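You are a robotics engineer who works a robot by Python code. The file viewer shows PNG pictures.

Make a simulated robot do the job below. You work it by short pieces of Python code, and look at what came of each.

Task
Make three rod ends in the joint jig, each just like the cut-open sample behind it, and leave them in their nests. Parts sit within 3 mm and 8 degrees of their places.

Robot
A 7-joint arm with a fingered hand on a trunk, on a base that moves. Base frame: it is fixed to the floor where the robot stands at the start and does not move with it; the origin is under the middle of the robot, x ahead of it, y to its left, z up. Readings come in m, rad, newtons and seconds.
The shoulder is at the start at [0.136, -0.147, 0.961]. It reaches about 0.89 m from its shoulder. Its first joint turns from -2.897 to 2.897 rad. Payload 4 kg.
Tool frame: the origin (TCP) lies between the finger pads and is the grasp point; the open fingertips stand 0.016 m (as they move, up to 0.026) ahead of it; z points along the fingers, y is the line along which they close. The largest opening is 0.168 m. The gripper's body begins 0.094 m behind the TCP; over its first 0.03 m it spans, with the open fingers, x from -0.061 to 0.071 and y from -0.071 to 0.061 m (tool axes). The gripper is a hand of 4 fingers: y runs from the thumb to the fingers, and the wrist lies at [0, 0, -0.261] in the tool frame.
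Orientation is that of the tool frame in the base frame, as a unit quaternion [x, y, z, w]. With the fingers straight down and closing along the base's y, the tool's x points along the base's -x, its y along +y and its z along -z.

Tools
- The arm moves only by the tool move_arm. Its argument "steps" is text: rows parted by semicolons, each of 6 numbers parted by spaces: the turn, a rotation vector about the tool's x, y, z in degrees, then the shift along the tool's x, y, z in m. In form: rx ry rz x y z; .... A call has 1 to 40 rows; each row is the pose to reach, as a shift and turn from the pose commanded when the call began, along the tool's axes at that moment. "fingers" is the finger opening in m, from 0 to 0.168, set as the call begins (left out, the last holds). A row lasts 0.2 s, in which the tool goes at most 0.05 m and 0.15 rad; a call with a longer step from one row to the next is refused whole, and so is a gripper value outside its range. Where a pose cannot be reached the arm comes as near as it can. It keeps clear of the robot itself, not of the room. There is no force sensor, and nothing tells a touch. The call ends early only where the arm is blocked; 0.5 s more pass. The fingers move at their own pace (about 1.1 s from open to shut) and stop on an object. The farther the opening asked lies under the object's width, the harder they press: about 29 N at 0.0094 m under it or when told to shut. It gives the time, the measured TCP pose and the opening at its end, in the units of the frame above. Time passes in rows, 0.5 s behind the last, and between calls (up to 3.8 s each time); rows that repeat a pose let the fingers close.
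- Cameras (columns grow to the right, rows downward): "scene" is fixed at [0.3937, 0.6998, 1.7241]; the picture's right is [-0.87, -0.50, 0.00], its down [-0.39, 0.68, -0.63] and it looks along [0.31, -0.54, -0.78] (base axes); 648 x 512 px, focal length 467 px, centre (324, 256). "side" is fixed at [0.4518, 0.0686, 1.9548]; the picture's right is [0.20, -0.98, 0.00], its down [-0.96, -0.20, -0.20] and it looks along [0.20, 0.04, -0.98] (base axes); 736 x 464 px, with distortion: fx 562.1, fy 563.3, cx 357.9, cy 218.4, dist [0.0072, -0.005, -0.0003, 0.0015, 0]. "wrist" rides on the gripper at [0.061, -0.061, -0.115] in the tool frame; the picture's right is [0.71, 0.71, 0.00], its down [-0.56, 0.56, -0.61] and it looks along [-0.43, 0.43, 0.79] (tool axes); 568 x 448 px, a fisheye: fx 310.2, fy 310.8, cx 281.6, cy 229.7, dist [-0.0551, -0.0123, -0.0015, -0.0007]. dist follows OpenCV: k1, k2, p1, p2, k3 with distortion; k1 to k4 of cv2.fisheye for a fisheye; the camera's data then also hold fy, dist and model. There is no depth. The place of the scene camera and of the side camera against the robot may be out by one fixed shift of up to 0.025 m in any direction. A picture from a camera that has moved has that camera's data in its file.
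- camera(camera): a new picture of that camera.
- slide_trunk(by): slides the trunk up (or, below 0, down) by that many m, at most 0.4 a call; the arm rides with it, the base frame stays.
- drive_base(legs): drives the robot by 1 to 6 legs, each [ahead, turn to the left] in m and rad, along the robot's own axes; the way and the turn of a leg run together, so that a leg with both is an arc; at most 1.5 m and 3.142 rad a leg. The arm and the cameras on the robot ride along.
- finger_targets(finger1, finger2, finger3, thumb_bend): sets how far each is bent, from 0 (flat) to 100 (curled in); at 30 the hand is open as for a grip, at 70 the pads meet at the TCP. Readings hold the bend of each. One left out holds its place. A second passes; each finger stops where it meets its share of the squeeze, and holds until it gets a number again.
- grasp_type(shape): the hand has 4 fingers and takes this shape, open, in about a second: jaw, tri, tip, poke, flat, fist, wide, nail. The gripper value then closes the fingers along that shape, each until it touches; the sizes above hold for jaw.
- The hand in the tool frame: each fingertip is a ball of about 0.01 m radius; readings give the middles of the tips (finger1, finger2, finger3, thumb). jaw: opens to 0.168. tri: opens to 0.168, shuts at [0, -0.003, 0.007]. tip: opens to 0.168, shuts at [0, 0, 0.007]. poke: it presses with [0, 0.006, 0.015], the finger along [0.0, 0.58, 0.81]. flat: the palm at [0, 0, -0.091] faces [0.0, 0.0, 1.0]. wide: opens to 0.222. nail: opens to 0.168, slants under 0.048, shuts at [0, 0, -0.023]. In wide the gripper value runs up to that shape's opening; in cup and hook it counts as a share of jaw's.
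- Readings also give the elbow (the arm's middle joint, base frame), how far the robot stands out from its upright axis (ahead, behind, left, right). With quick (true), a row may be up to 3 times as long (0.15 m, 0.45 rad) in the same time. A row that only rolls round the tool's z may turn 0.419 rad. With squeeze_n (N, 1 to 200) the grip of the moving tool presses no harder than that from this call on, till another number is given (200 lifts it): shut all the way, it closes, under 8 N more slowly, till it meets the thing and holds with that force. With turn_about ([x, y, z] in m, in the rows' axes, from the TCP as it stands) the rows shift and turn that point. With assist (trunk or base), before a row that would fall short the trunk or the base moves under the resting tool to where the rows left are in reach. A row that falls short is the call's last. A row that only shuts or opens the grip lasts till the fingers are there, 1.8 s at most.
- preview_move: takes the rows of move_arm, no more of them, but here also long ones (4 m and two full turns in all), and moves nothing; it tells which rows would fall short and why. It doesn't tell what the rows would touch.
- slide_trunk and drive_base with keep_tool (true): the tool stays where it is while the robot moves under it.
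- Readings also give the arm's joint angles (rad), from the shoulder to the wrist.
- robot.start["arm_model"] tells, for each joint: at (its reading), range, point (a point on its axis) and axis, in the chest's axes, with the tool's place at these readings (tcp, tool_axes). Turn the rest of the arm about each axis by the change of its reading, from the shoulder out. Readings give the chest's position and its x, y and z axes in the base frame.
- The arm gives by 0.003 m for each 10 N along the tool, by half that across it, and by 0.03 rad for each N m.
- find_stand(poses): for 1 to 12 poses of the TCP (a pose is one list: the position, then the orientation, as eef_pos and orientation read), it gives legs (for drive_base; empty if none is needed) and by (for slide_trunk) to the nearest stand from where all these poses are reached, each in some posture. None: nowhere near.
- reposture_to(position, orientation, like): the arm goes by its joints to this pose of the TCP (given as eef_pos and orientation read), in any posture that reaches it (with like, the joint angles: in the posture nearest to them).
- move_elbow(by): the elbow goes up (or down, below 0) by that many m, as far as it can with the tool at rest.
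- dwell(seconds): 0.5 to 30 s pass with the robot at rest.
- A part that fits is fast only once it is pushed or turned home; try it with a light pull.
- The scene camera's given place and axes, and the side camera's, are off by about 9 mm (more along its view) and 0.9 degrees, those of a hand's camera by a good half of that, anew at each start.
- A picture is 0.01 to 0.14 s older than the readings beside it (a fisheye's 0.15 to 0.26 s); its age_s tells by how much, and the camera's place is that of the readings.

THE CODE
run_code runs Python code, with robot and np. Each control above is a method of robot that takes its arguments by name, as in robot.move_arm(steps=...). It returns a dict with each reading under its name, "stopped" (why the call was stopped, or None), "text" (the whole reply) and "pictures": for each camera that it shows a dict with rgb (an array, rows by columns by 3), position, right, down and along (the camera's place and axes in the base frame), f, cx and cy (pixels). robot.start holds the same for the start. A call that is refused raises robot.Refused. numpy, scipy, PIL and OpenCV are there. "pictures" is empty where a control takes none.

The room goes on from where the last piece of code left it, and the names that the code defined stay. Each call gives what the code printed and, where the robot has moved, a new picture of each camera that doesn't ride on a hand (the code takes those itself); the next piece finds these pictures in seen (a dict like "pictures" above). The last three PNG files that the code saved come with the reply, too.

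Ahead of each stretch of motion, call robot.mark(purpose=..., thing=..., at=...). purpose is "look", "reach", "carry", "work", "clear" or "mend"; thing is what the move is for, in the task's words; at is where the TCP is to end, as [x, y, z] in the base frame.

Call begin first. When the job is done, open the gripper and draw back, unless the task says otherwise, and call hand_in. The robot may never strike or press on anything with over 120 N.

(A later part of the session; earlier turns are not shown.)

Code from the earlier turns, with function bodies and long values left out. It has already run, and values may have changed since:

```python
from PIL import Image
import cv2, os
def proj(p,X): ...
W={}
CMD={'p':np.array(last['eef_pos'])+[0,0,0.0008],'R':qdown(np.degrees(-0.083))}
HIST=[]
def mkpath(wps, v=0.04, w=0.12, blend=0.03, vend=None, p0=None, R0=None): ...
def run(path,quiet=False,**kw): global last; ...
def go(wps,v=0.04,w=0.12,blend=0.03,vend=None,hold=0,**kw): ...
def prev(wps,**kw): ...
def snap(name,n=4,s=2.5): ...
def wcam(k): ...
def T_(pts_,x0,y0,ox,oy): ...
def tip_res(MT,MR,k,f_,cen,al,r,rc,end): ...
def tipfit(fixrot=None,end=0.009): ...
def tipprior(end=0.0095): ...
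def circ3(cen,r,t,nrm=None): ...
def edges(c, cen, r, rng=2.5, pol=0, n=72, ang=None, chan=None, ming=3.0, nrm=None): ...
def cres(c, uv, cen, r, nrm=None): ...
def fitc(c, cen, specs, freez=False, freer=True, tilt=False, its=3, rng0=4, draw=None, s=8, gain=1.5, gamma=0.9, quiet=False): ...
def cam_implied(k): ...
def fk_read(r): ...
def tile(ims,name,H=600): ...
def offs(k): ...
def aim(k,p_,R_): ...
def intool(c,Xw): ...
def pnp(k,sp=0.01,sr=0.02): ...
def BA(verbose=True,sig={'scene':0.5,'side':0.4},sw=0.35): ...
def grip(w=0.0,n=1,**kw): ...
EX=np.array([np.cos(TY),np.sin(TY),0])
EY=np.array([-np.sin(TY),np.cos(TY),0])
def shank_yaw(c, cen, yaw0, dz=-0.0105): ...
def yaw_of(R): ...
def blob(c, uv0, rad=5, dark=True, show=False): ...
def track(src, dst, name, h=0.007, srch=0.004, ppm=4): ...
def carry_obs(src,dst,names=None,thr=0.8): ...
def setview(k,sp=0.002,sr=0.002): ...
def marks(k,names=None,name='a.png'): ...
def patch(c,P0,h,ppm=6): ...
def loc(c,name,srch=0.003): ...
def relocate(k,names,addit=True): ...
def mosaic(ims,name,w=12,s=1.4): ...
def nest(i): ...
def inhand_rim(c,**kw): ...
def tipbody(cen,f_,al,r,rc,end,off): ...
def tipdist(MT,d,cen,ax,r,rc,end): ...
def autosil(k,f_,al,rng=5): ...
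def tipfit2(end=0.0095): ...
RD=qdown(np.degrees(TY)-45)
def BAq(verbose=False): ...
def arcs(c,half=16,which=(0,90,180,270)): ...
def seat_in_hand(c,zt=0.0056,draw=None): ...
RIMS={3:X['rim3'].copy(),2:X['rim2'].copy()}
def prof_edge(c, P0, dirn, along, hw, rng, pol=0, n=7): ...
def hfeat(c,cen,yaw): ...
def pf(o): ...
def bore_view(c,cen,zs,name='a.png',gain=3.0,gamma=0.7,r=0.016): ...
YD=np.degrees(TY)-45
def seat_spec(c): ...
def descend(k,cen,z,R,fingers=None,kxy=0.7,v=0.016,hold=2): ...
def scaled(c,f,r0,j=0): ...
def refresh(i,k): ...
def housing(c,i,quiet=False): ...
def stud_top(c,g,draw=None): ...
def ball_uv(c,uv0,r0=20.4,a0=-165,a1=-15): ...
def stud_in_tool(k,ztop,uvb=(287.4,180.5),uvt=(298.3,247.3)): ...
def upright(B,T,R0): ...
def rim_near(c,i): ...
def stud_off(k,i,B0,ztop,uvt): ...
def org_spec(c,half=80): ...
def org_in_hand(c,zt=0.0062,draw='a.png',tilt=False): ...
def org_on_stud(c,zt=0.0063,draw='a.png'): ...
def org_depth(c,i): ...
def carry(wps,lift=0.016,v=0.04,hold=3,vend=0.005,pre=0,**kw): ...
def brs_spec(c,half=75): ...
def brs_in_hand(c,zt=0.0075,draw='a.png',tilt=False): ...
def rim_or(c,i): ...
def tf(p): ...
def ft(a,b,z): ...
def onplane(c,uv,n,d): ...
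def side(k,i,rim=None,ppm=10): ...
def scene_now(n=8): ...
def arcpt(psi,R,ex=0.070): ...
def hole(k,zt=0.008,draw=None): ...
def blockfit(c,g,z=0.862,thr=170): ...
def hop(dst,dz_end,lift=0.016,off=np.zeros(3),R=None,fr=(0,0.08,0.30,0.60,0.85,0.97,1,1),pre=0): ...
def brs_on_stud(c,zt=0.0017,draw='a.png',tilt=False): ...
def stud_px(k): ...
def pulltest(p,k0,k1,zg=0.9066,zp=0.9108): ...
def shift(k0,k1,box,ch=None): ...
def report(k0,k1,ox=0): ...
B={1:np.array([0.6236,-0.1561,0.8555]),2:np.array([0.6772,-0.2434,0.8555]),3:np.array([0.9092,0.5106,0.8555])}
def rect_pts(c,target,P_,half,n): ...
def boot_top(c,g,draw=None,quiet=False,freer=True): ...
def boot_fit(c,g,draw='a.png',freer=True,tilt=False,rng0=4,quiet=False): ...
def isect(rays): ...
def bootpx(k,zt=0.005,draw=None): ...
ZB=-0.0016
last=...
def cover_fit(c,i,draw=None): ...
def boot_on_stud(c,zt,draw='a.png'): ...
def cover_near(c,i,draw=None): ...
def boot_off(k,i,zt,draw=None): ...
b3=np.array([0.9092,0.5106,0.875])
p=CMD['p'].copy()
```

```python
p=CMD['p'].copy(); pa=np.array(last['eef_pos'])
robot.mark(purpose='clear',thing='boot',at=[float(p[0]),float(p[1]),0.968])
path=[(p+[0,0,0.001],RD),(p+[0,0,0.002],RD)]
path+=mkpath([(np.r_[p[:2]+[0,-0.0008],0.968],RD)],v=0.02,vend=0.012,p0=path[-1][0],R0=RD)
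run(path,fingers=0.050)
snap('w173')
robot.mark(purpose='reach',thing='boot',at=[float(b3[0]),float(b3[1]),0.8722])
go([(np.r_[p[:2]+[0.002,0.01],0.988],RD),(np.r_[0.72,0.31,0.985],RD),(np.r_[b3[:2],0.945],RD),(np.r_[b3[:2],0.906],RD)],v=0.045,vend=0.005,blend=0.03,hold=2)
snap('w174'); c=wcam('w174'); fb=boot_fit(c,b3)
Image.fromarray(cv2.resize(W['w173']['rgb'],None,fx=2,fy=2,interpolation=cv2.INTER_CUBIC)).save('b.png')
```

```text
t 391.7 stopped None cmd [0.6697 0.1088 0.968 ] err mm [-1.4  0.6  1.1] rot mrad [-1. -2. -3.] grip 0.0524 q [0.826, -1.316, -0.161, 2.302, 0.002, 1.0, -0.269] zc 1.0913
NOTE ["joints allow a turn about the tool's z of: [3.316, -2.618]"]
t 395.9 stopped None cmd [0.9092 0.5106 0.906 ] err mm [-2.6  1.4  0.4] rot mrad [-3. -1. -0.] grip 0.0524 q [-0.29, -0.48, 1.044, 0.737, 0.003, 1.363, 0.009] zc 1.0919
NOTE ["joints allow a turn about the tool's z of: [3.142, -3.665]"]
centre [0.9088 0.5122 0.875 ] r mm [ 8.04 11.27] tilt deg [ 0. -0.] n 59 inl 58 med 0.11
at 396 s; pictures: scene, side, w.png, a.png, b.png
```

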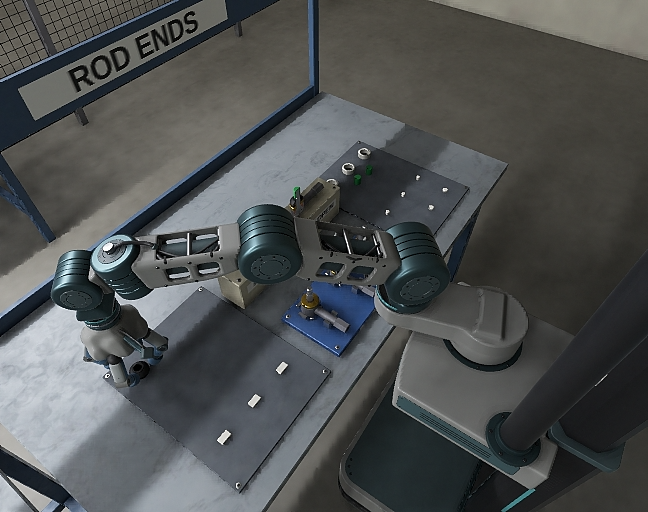

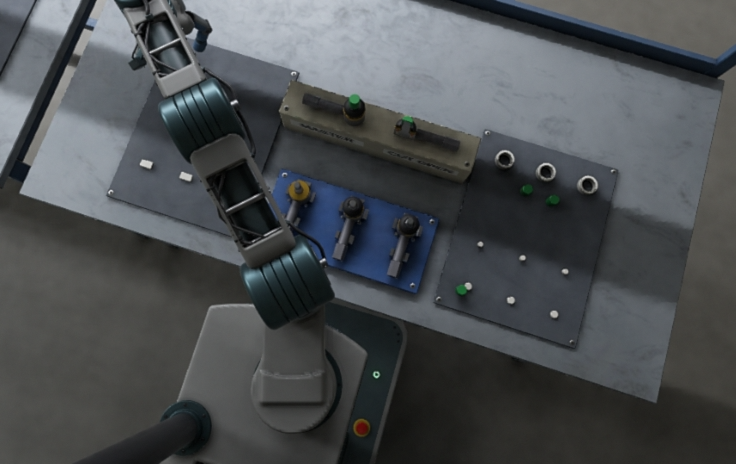

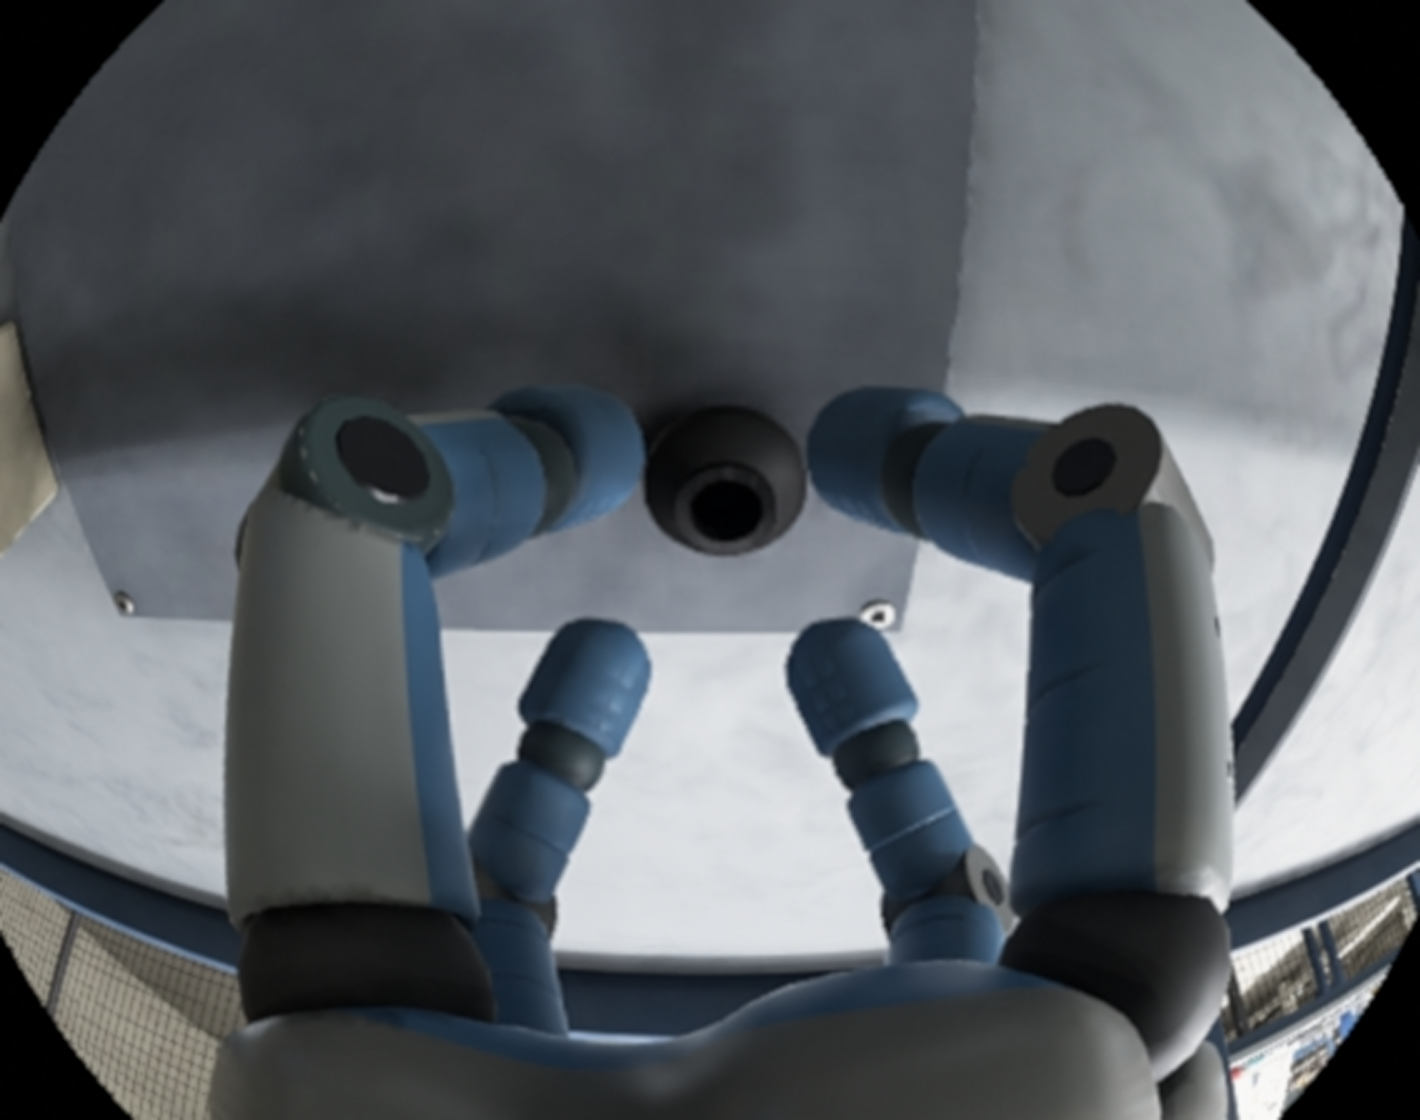

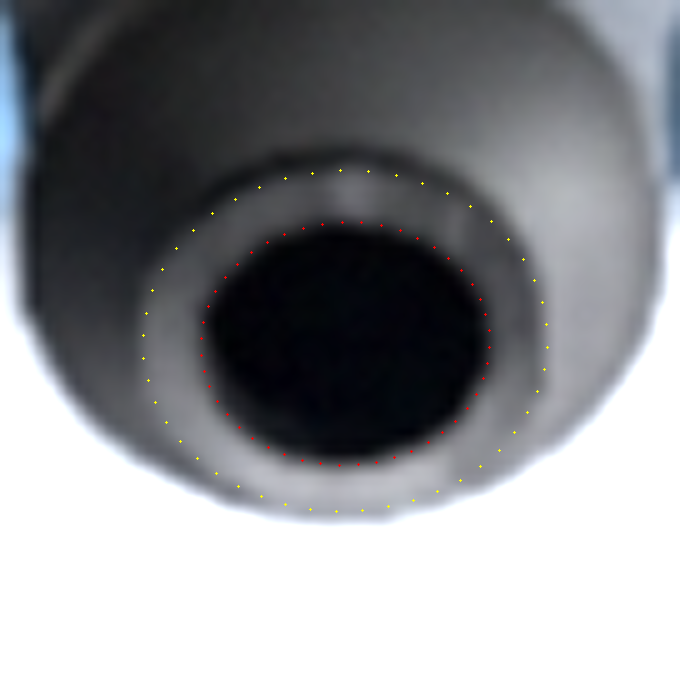

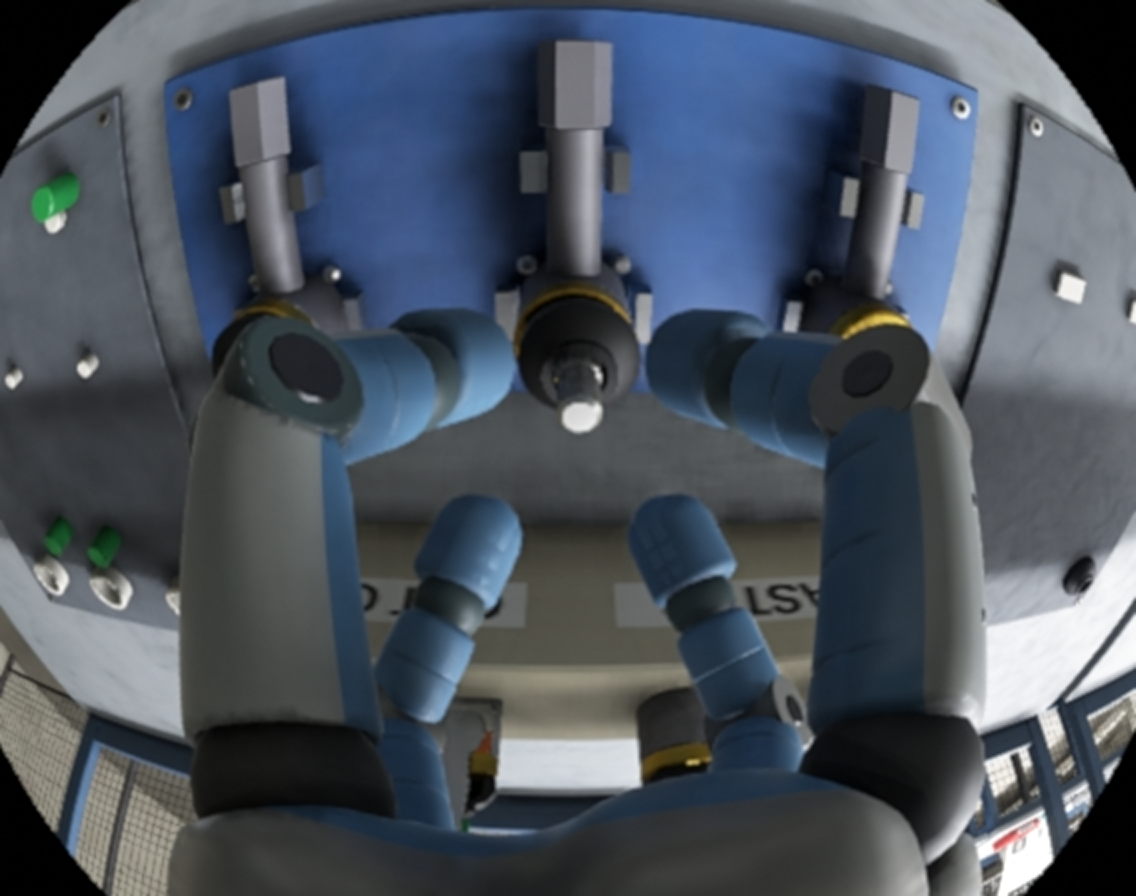

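```python
print(last['elbow'], offs('w174'))
descend('w174',fb['cen'],0.8722,RD,hold=2)
snap('w175'); fb2=bootpx('w175',-0.0028,draw='a.png'); print(last['eef_pos'],last['elbow'])
```

```text
[0.6851, 0.3301, 1.1924] (array([-0.0024,  0.0005,  0.0003]), Rotation.from_matrix(array([[ 1.    ,  0.0016,  0.0006],
                            [-0.0016,  1.    ,  0.0021],
                            [-0.0006, -0.0021,  1.    ]])))
t 397.7 stopped None cmd [0.9105 0.5119 0.8722] err mm [-0.4  1.2  0.4] rot mrad [-2.  1. -3.] grip 0.0478 q [-0.271, -0.504, 1.108, 0.737, 0.003, 1.299, 0.016] zc 1.0915
NOTE ["joints allow a turn about the tool's z of: [3.142, -3.665]"]
w175 t 397.7 z 0.8727 px [286.79 241.24] in tool [-0.88 -0.27 -2.8 ] r [8.03] tips [ 28.   27.2 -28.4 -30.6] 0.0478
[0.9101, 0.5131, 0.8726] [0.6908, 0.3322, 1.1768]
at 398 s; pictures: scene, side, w.png, a.png
```

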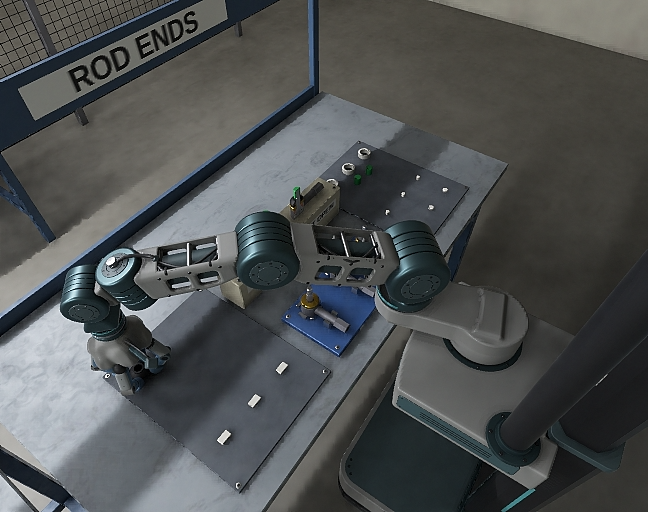

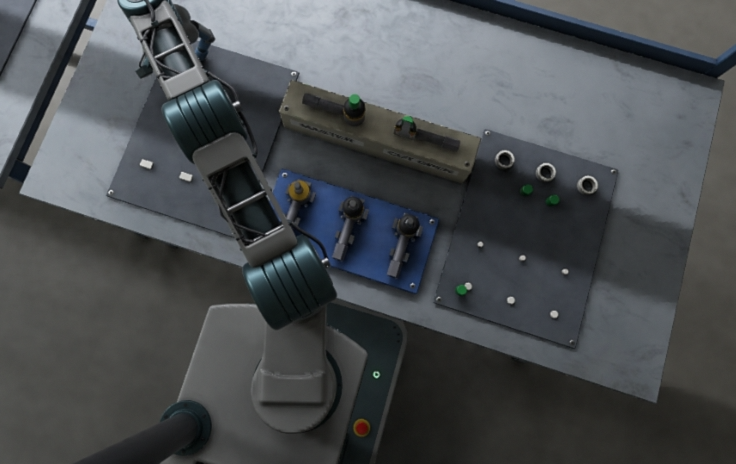

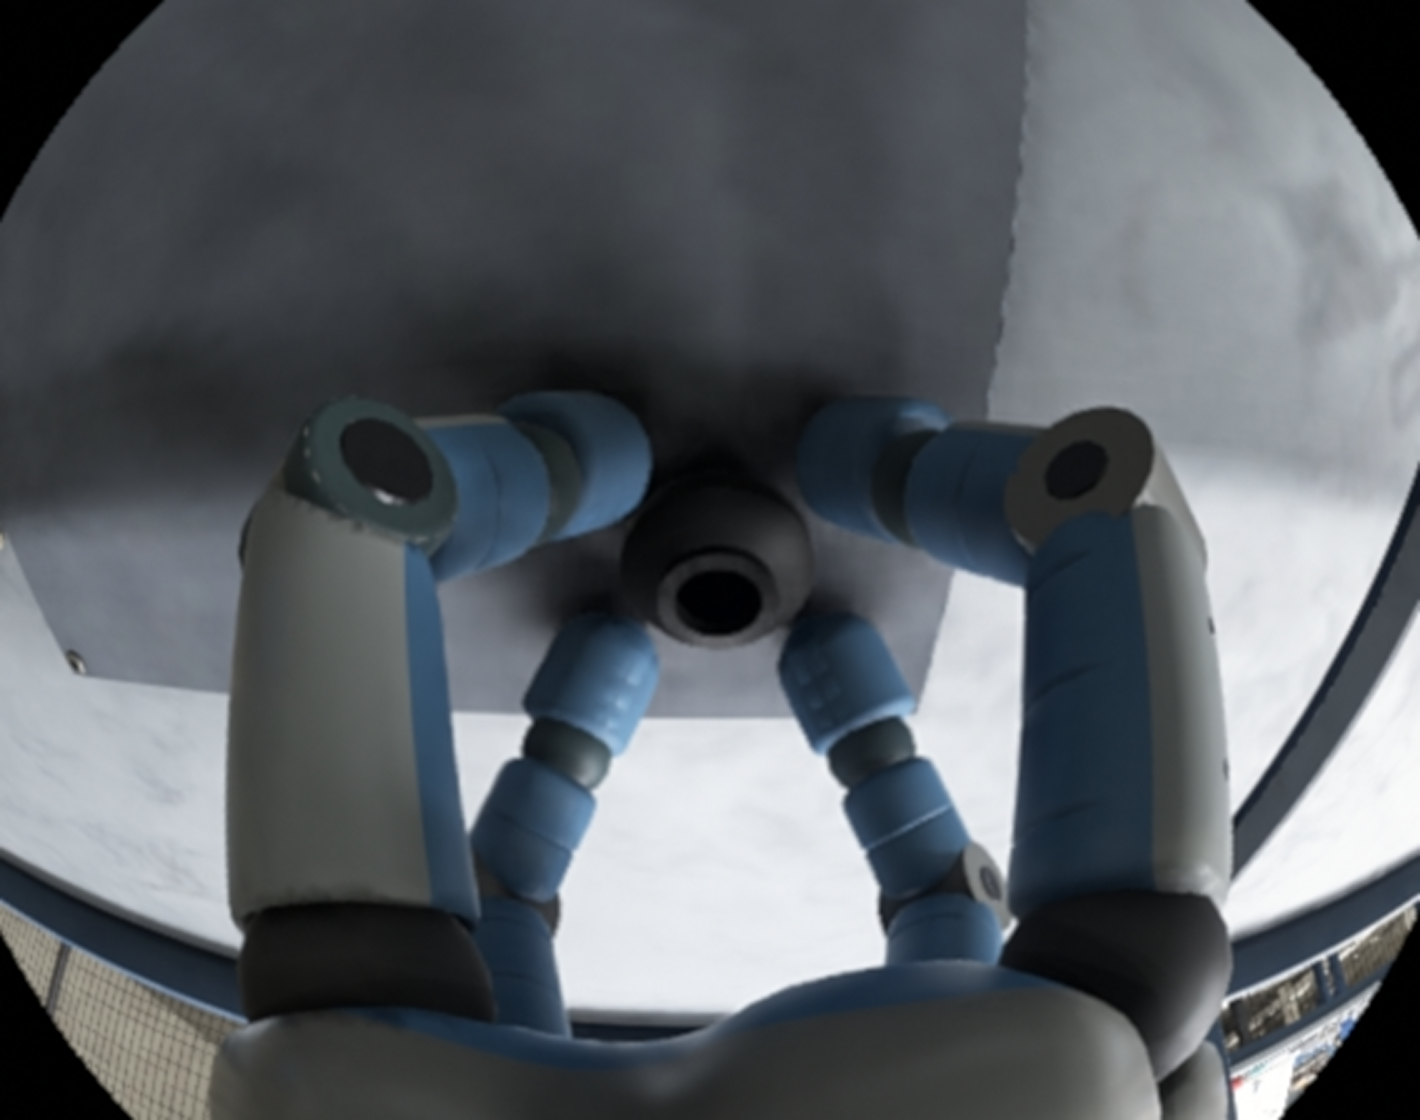

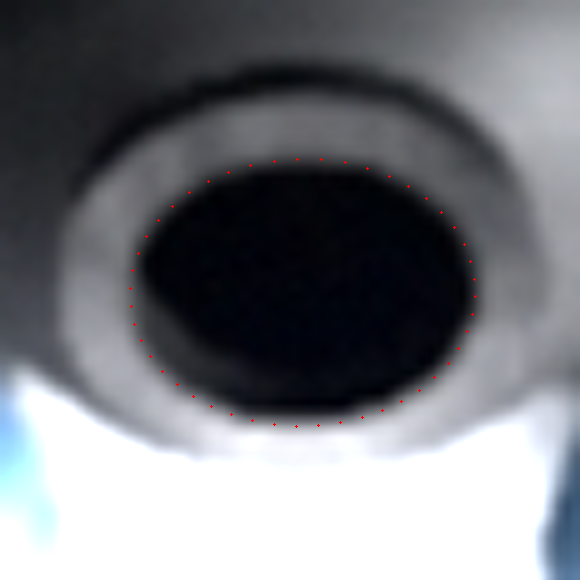

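```python
grip(0,n=3,squeeze_n=6)
snap('w176'); bootpx('w176',ZB)
robot.mark(purpose='carry',thing='boot',at=[float(RIMS[1][0]),float(RIMS[1][1]),0.919])
p=CMD['p'].copy()
run([(p+[0,0,0.004],RD),(p+[0,0,0.009],RD),(p+[0,0,0.012],RD),(p+[0,0,0.012],RD)])
snap('w177'); bootpx('w177',ZB,draw='a.png')
```

```text
t 398.9 stopped None cmd [0.9105 0.5119 0.8722] err mm [-1.8  0.5  1.3] rot mrad [-1. -2. -3.] grip 0.0339 q [-0.272, -0.503, 1.107, 0.735, 0.003, 1.3, 0.016] zc 1.0915
NOTE ["joints allow a turn about the tool's z of: [3.142, -3.665]"]
tips [[0.0256, -0.0001, 0.0066], [0.0008, 0.0261, 0.0056], [-0.0263, -0.0004, 0.0073], [-0.0002, -0.0248, 0.0063]] [62.0, 62.0, 62.0, 62.0]
w176 t 398.9 z 0.873 px [288.33 237.82] in tool [ 0.38 -0.53 -1.6 ] r [8.03] tips [ 25.6  26.1 -26.3 -24.8] 0.0339
t 400.0 stopped None cmd [0.9105 0.5119 0.8842] err mm [-2.1  1.2  0.2] rot mrad [-3. -1. -3.] grip 0.0336 q [-0.274, -0.499, 1.087, 0.735, 0.003, 1.321, 0.014] zc 1.0915
NOTE ["joints allow a turn about the tool's z of: [3.142, -3.665]"]
w177 t 400.0 z 0.884 px [287.84 236.91] in tool [ 0.6  -1.07 -1.6 ] r [8.95] tips [ 25.6  26.1 -26.3 -26.3] 0.0336
at 400 s; pictures: scene, side, w.png, a.png
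```

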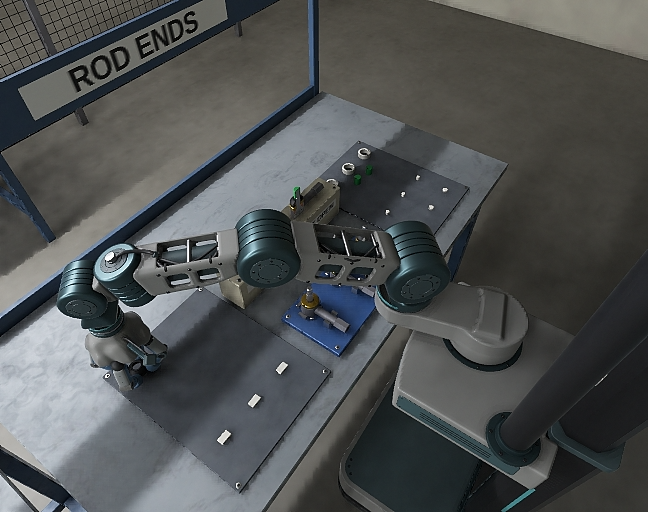

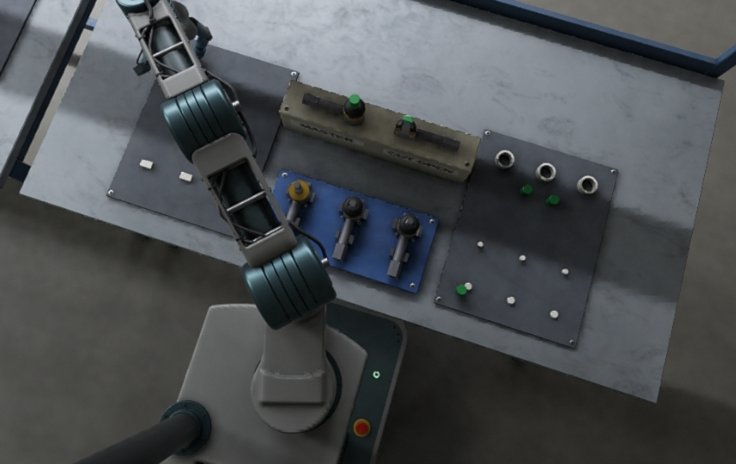

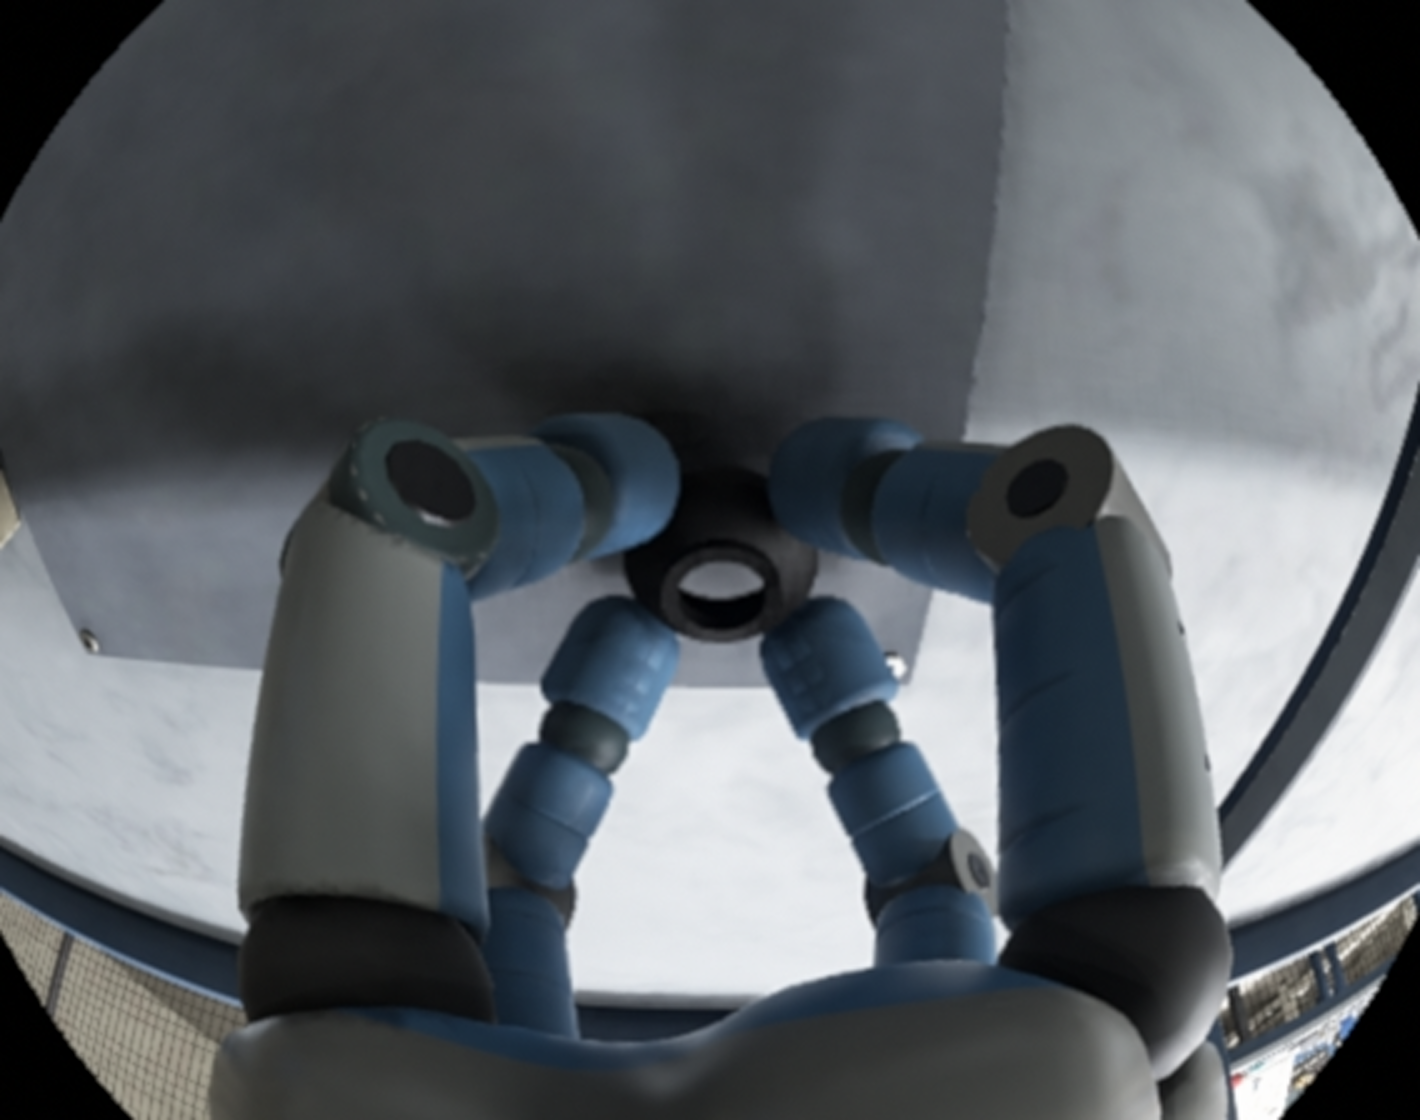

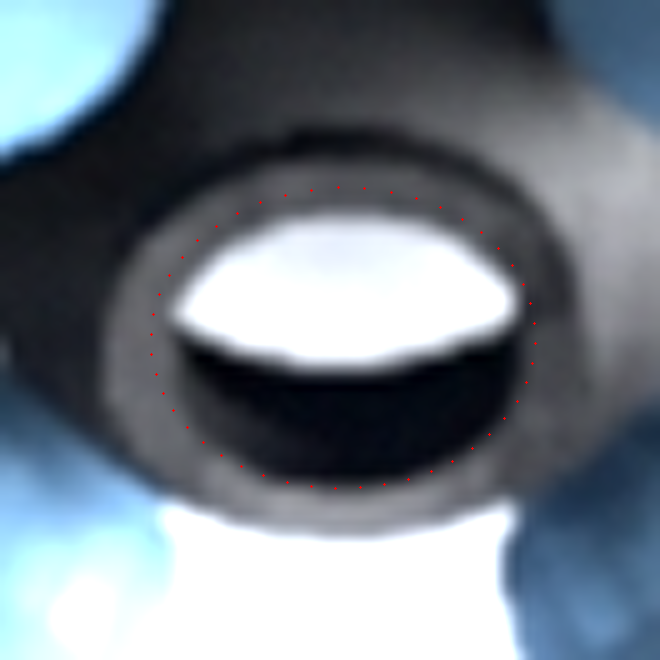

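```python
snap('w178')
for k in ['w168','w169','w170','w176','w177','w178']:
    if k in W:
        c=wcam(k); g=c['tool'][0]+c['tool'][1].apply([0,0,ZB])
        try:
            f_=boot_fit(c,g,draw=None,freer=False,quiet=True); print(k,W[k]['r']['t'],round(c['tool'][0][2],4),proj(c,f_['cen'])[0].round(2),(intool(c,f_['cen'])*1000).round(2),W[k]['r']['grip_width'])
        except Exception as e: print(k,e)
ims=[cv2.resize(np.clip(W[k]['rgbf'][175:270,235:340]*2.2,0,255).astype(np.uint8),None,fx=5,fy=5,interpolation=cv2.INTER_CUBIC) for k in ['w169','w177','w178']]
Image.fromarray(np.hstack(ims)).save('a.png')
```

```text
w168 381.7 0.8738 [288.12 238.21] [ 0.15 -0.42 -1.6 ] 0.035
w169 382.5 0.8841 [288.04 238.45] [ 0.03 -0.35 -1.6 ] 0.0367
w170 386.4 0.9719 [288.18 238.64] [-0.01 -0.22 -1.6 ] 0.0362
w176 398.9 0.873 [288.29 237.49] [ 0.51 -0.68 -1.6 ] 0.0339
w177 400.0 0.884 [289.93 235.22] [ 1.98 -1.11 -1.6 ] 0.0336
w178 400.0 0.884 [289.69 235.29] [ 1.88 -1.16 -1.6 ] 0.0336
at 400 s; pictures: w.png, a.png
```

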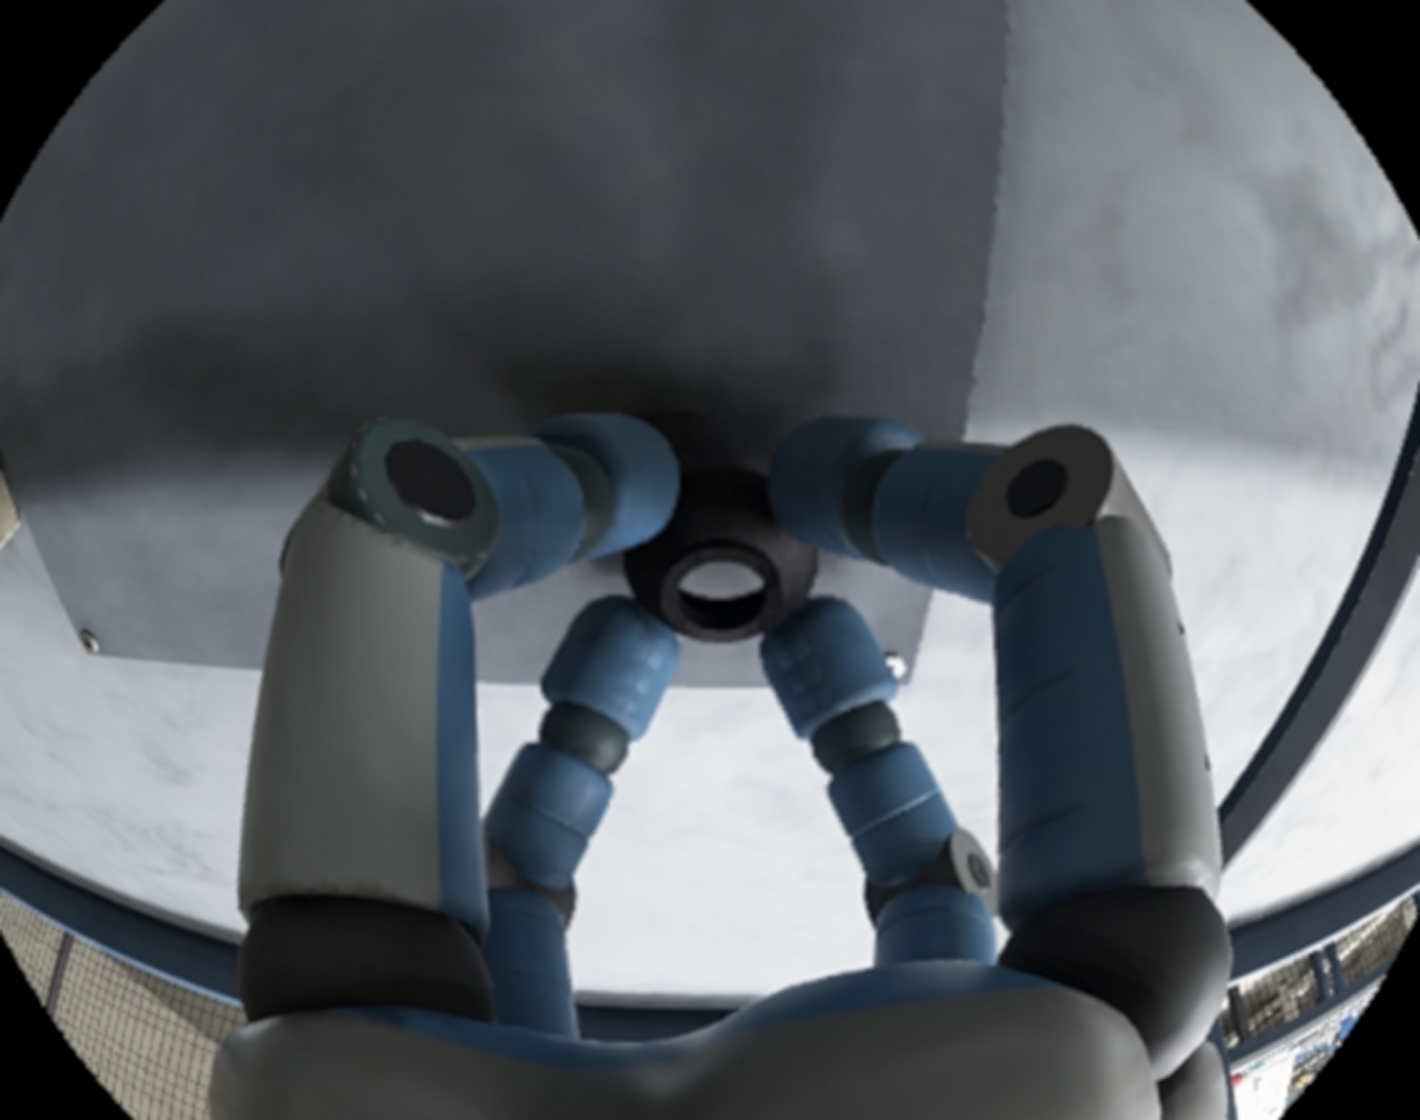

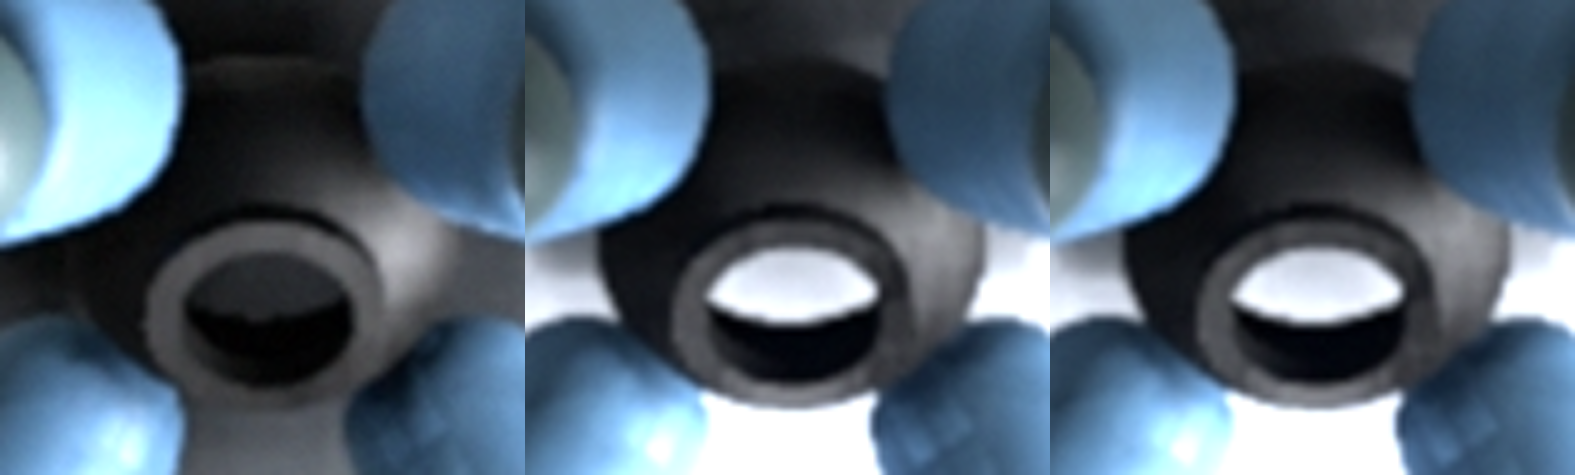

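```python
go([(np.r_[0.895,0.498,0.893],RD),(np.r_[0.745,0.345,0.900],RD)],v=0.035,vend=0.008,blend=0.015,hold=1)
snap('w179')
c=wcam('w179'); g=c['tool'][0]+c['tool'][1].apply([0,0,ZB]); f_=boot_fit(c,g,draw=None,freer=False,quiet=True); print(proj(c,f_['cen'])[0].round(2),(intool(c,f_['cen'])*1000).round(2),last['grip_width'],last['fingertips'])
ims=[cv2.resize(np.clip(W[k]['rgbf'][175:270,235:340]*2.2,0,255).astype(np.uint8),None,fx=5,fy=5,interpolation=cv2.INTER_CUBIC) for k in ['w169','w177','w179']]
Image.fromarray(np.hstack(ims)).save('a.png')
```

```text
t 402.3 stopped None cmd [0.745 0.345 0.9  ] err mm [-1.1 -0.4  0.7] rot mrad [-1. -2. -0.] grip 0.0336 q [0.403, -1.309, 0.428, 1.826, 0.002, 0.888, 0.147] zc 1.0913
NOTE ["joints allow a turn about the tool's z of: [2.793, -3.142]"]
[288.29 237.97] [ 0.31 -0.47 -1.6 ] 0.0336 [[0.0256, -0.0001, 0.0066], [0.0008, 0.0261, 0.0056], [-0.0263, -0.0004, 0.0073], [0.0001, -0.0251, 0.0058]]
at 402 s; pictures: scene, side, w.png, a.png
```

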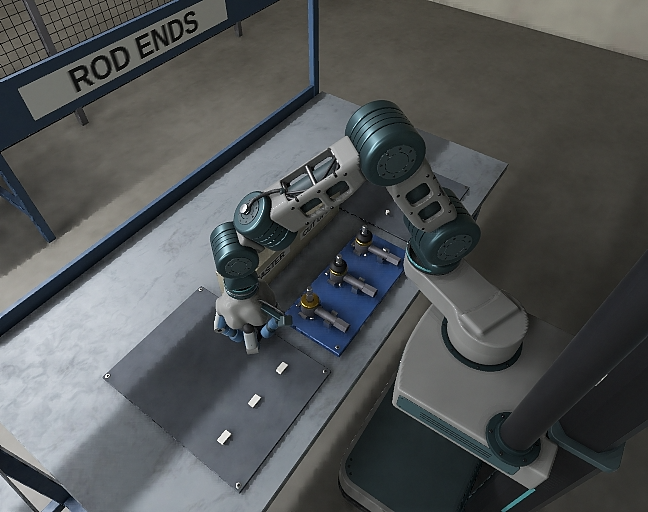

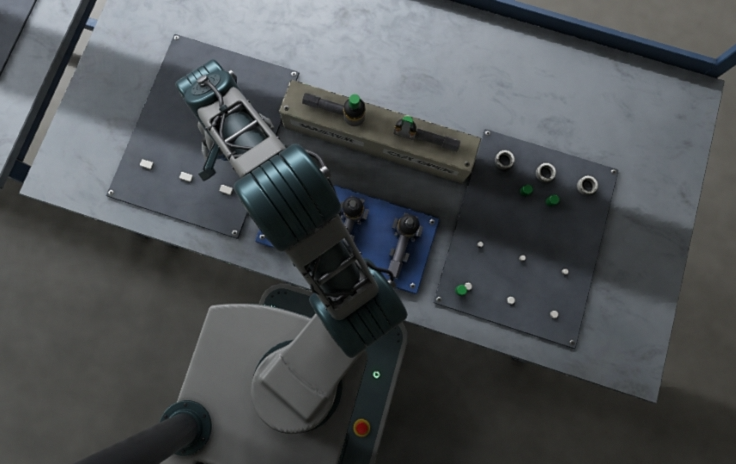

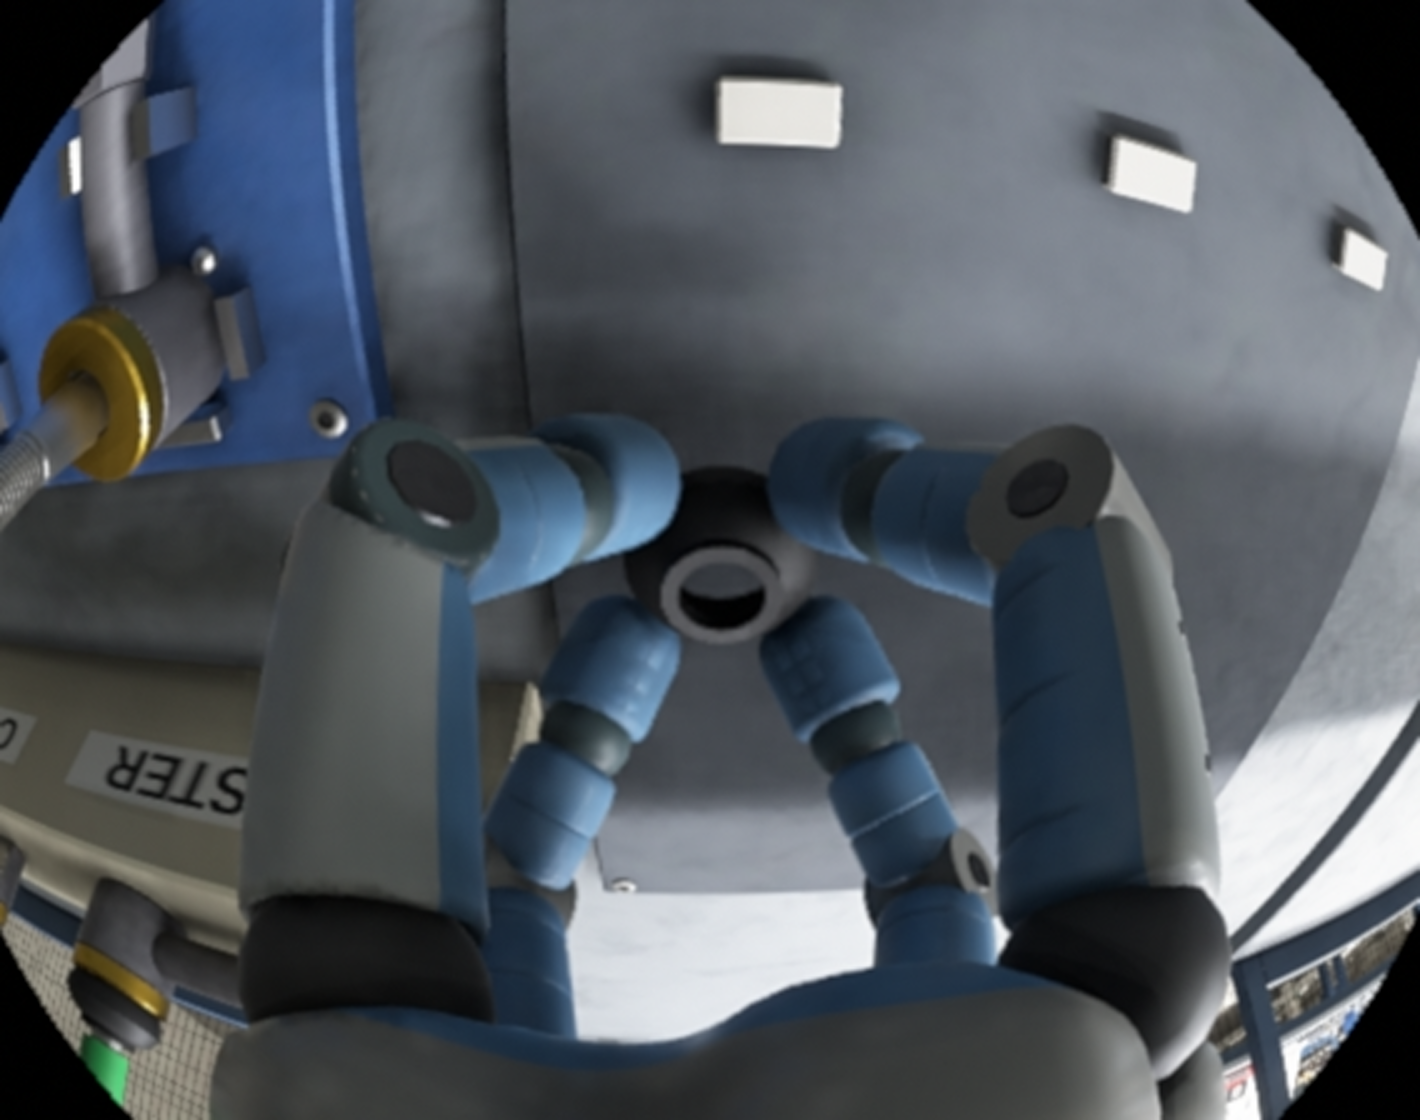

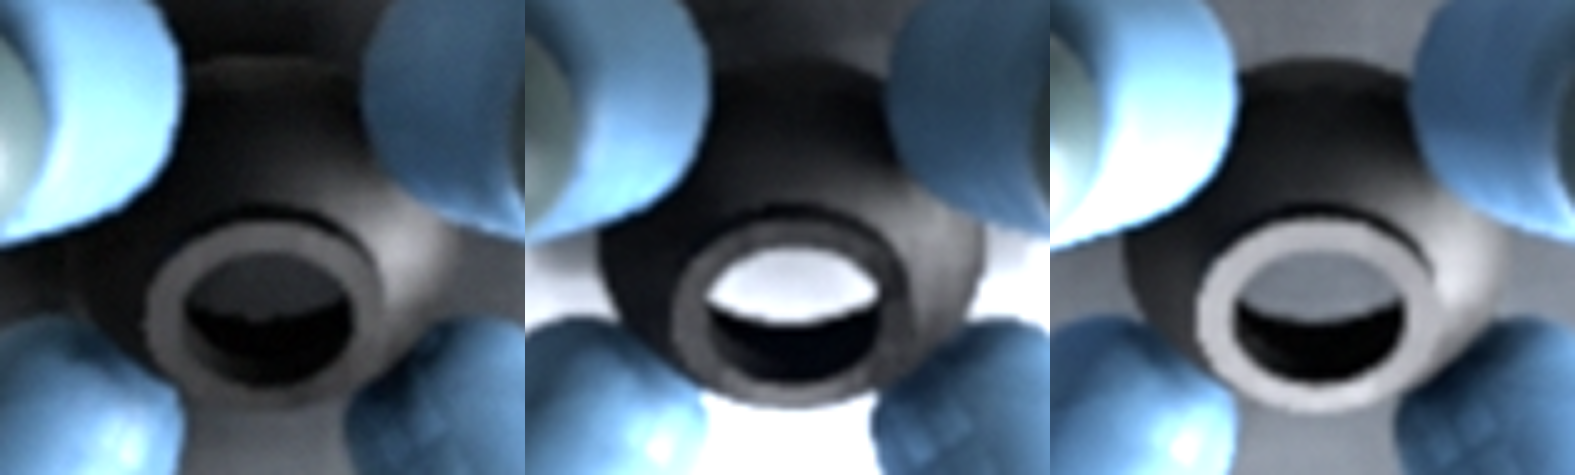

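```python
ZB=-0.0011
n1=RIMS[1][:2]
go([(np.r_[0.722,0.30,0.982],RD),(np.r_[n1+[0.003,0.008],0.982],RD),(np.r_[n1,0.971],RD)],v=0.035,vend=0.005,blend=0.02,hold=3)
snap('w180'); c=wcam('w180'); g=c['tool'][0]+c['tool'][1].apply([0,0,ZB]); f=boot_fit(c,g,draw=None,freer=False); print(proj(c,f['cen'])[0],(intool(c,f['cen'])*1000).round(2))
cf=cover_fit(c,1,draw='a.png'); print('cover - boot',((tf(cf)-tf(f['cen']))[0,:2]*1000).round(2), offs('w180')[0])
```

```text
t 405.0 stopped None cmd [0.6823 0.218  0.971 ] err mm [-1.  0.  0.] rot mrad [-2.  1. -3.] grip 0.0336 q [0.644, -1.429, -0.016, 2.145, 0.002, 1.014, 0.028] zc 1.0913
NOTE ["joints allow a turn about the tool's z of: [2.967, -2.967]"]
centre [0.6808 0.2185 0.9723] r mm [ 7.9 11.3] tilt deg [0. 0.] n 31 inl 26 med 0.15
[288.2033 238.0319] [-0.02 -0.18 -1.1 ]
centre [0.6807 0.2175 0.9013] r mm [20.   20.    8.25] tilt deg [-0. -0.] n 53 inl 46 med 0.15
cover - boot [-0.   -1.09] [-0.0014  0.0007  0.0002]
at 405 s; pictures: scene, side, w.png, a.png
```

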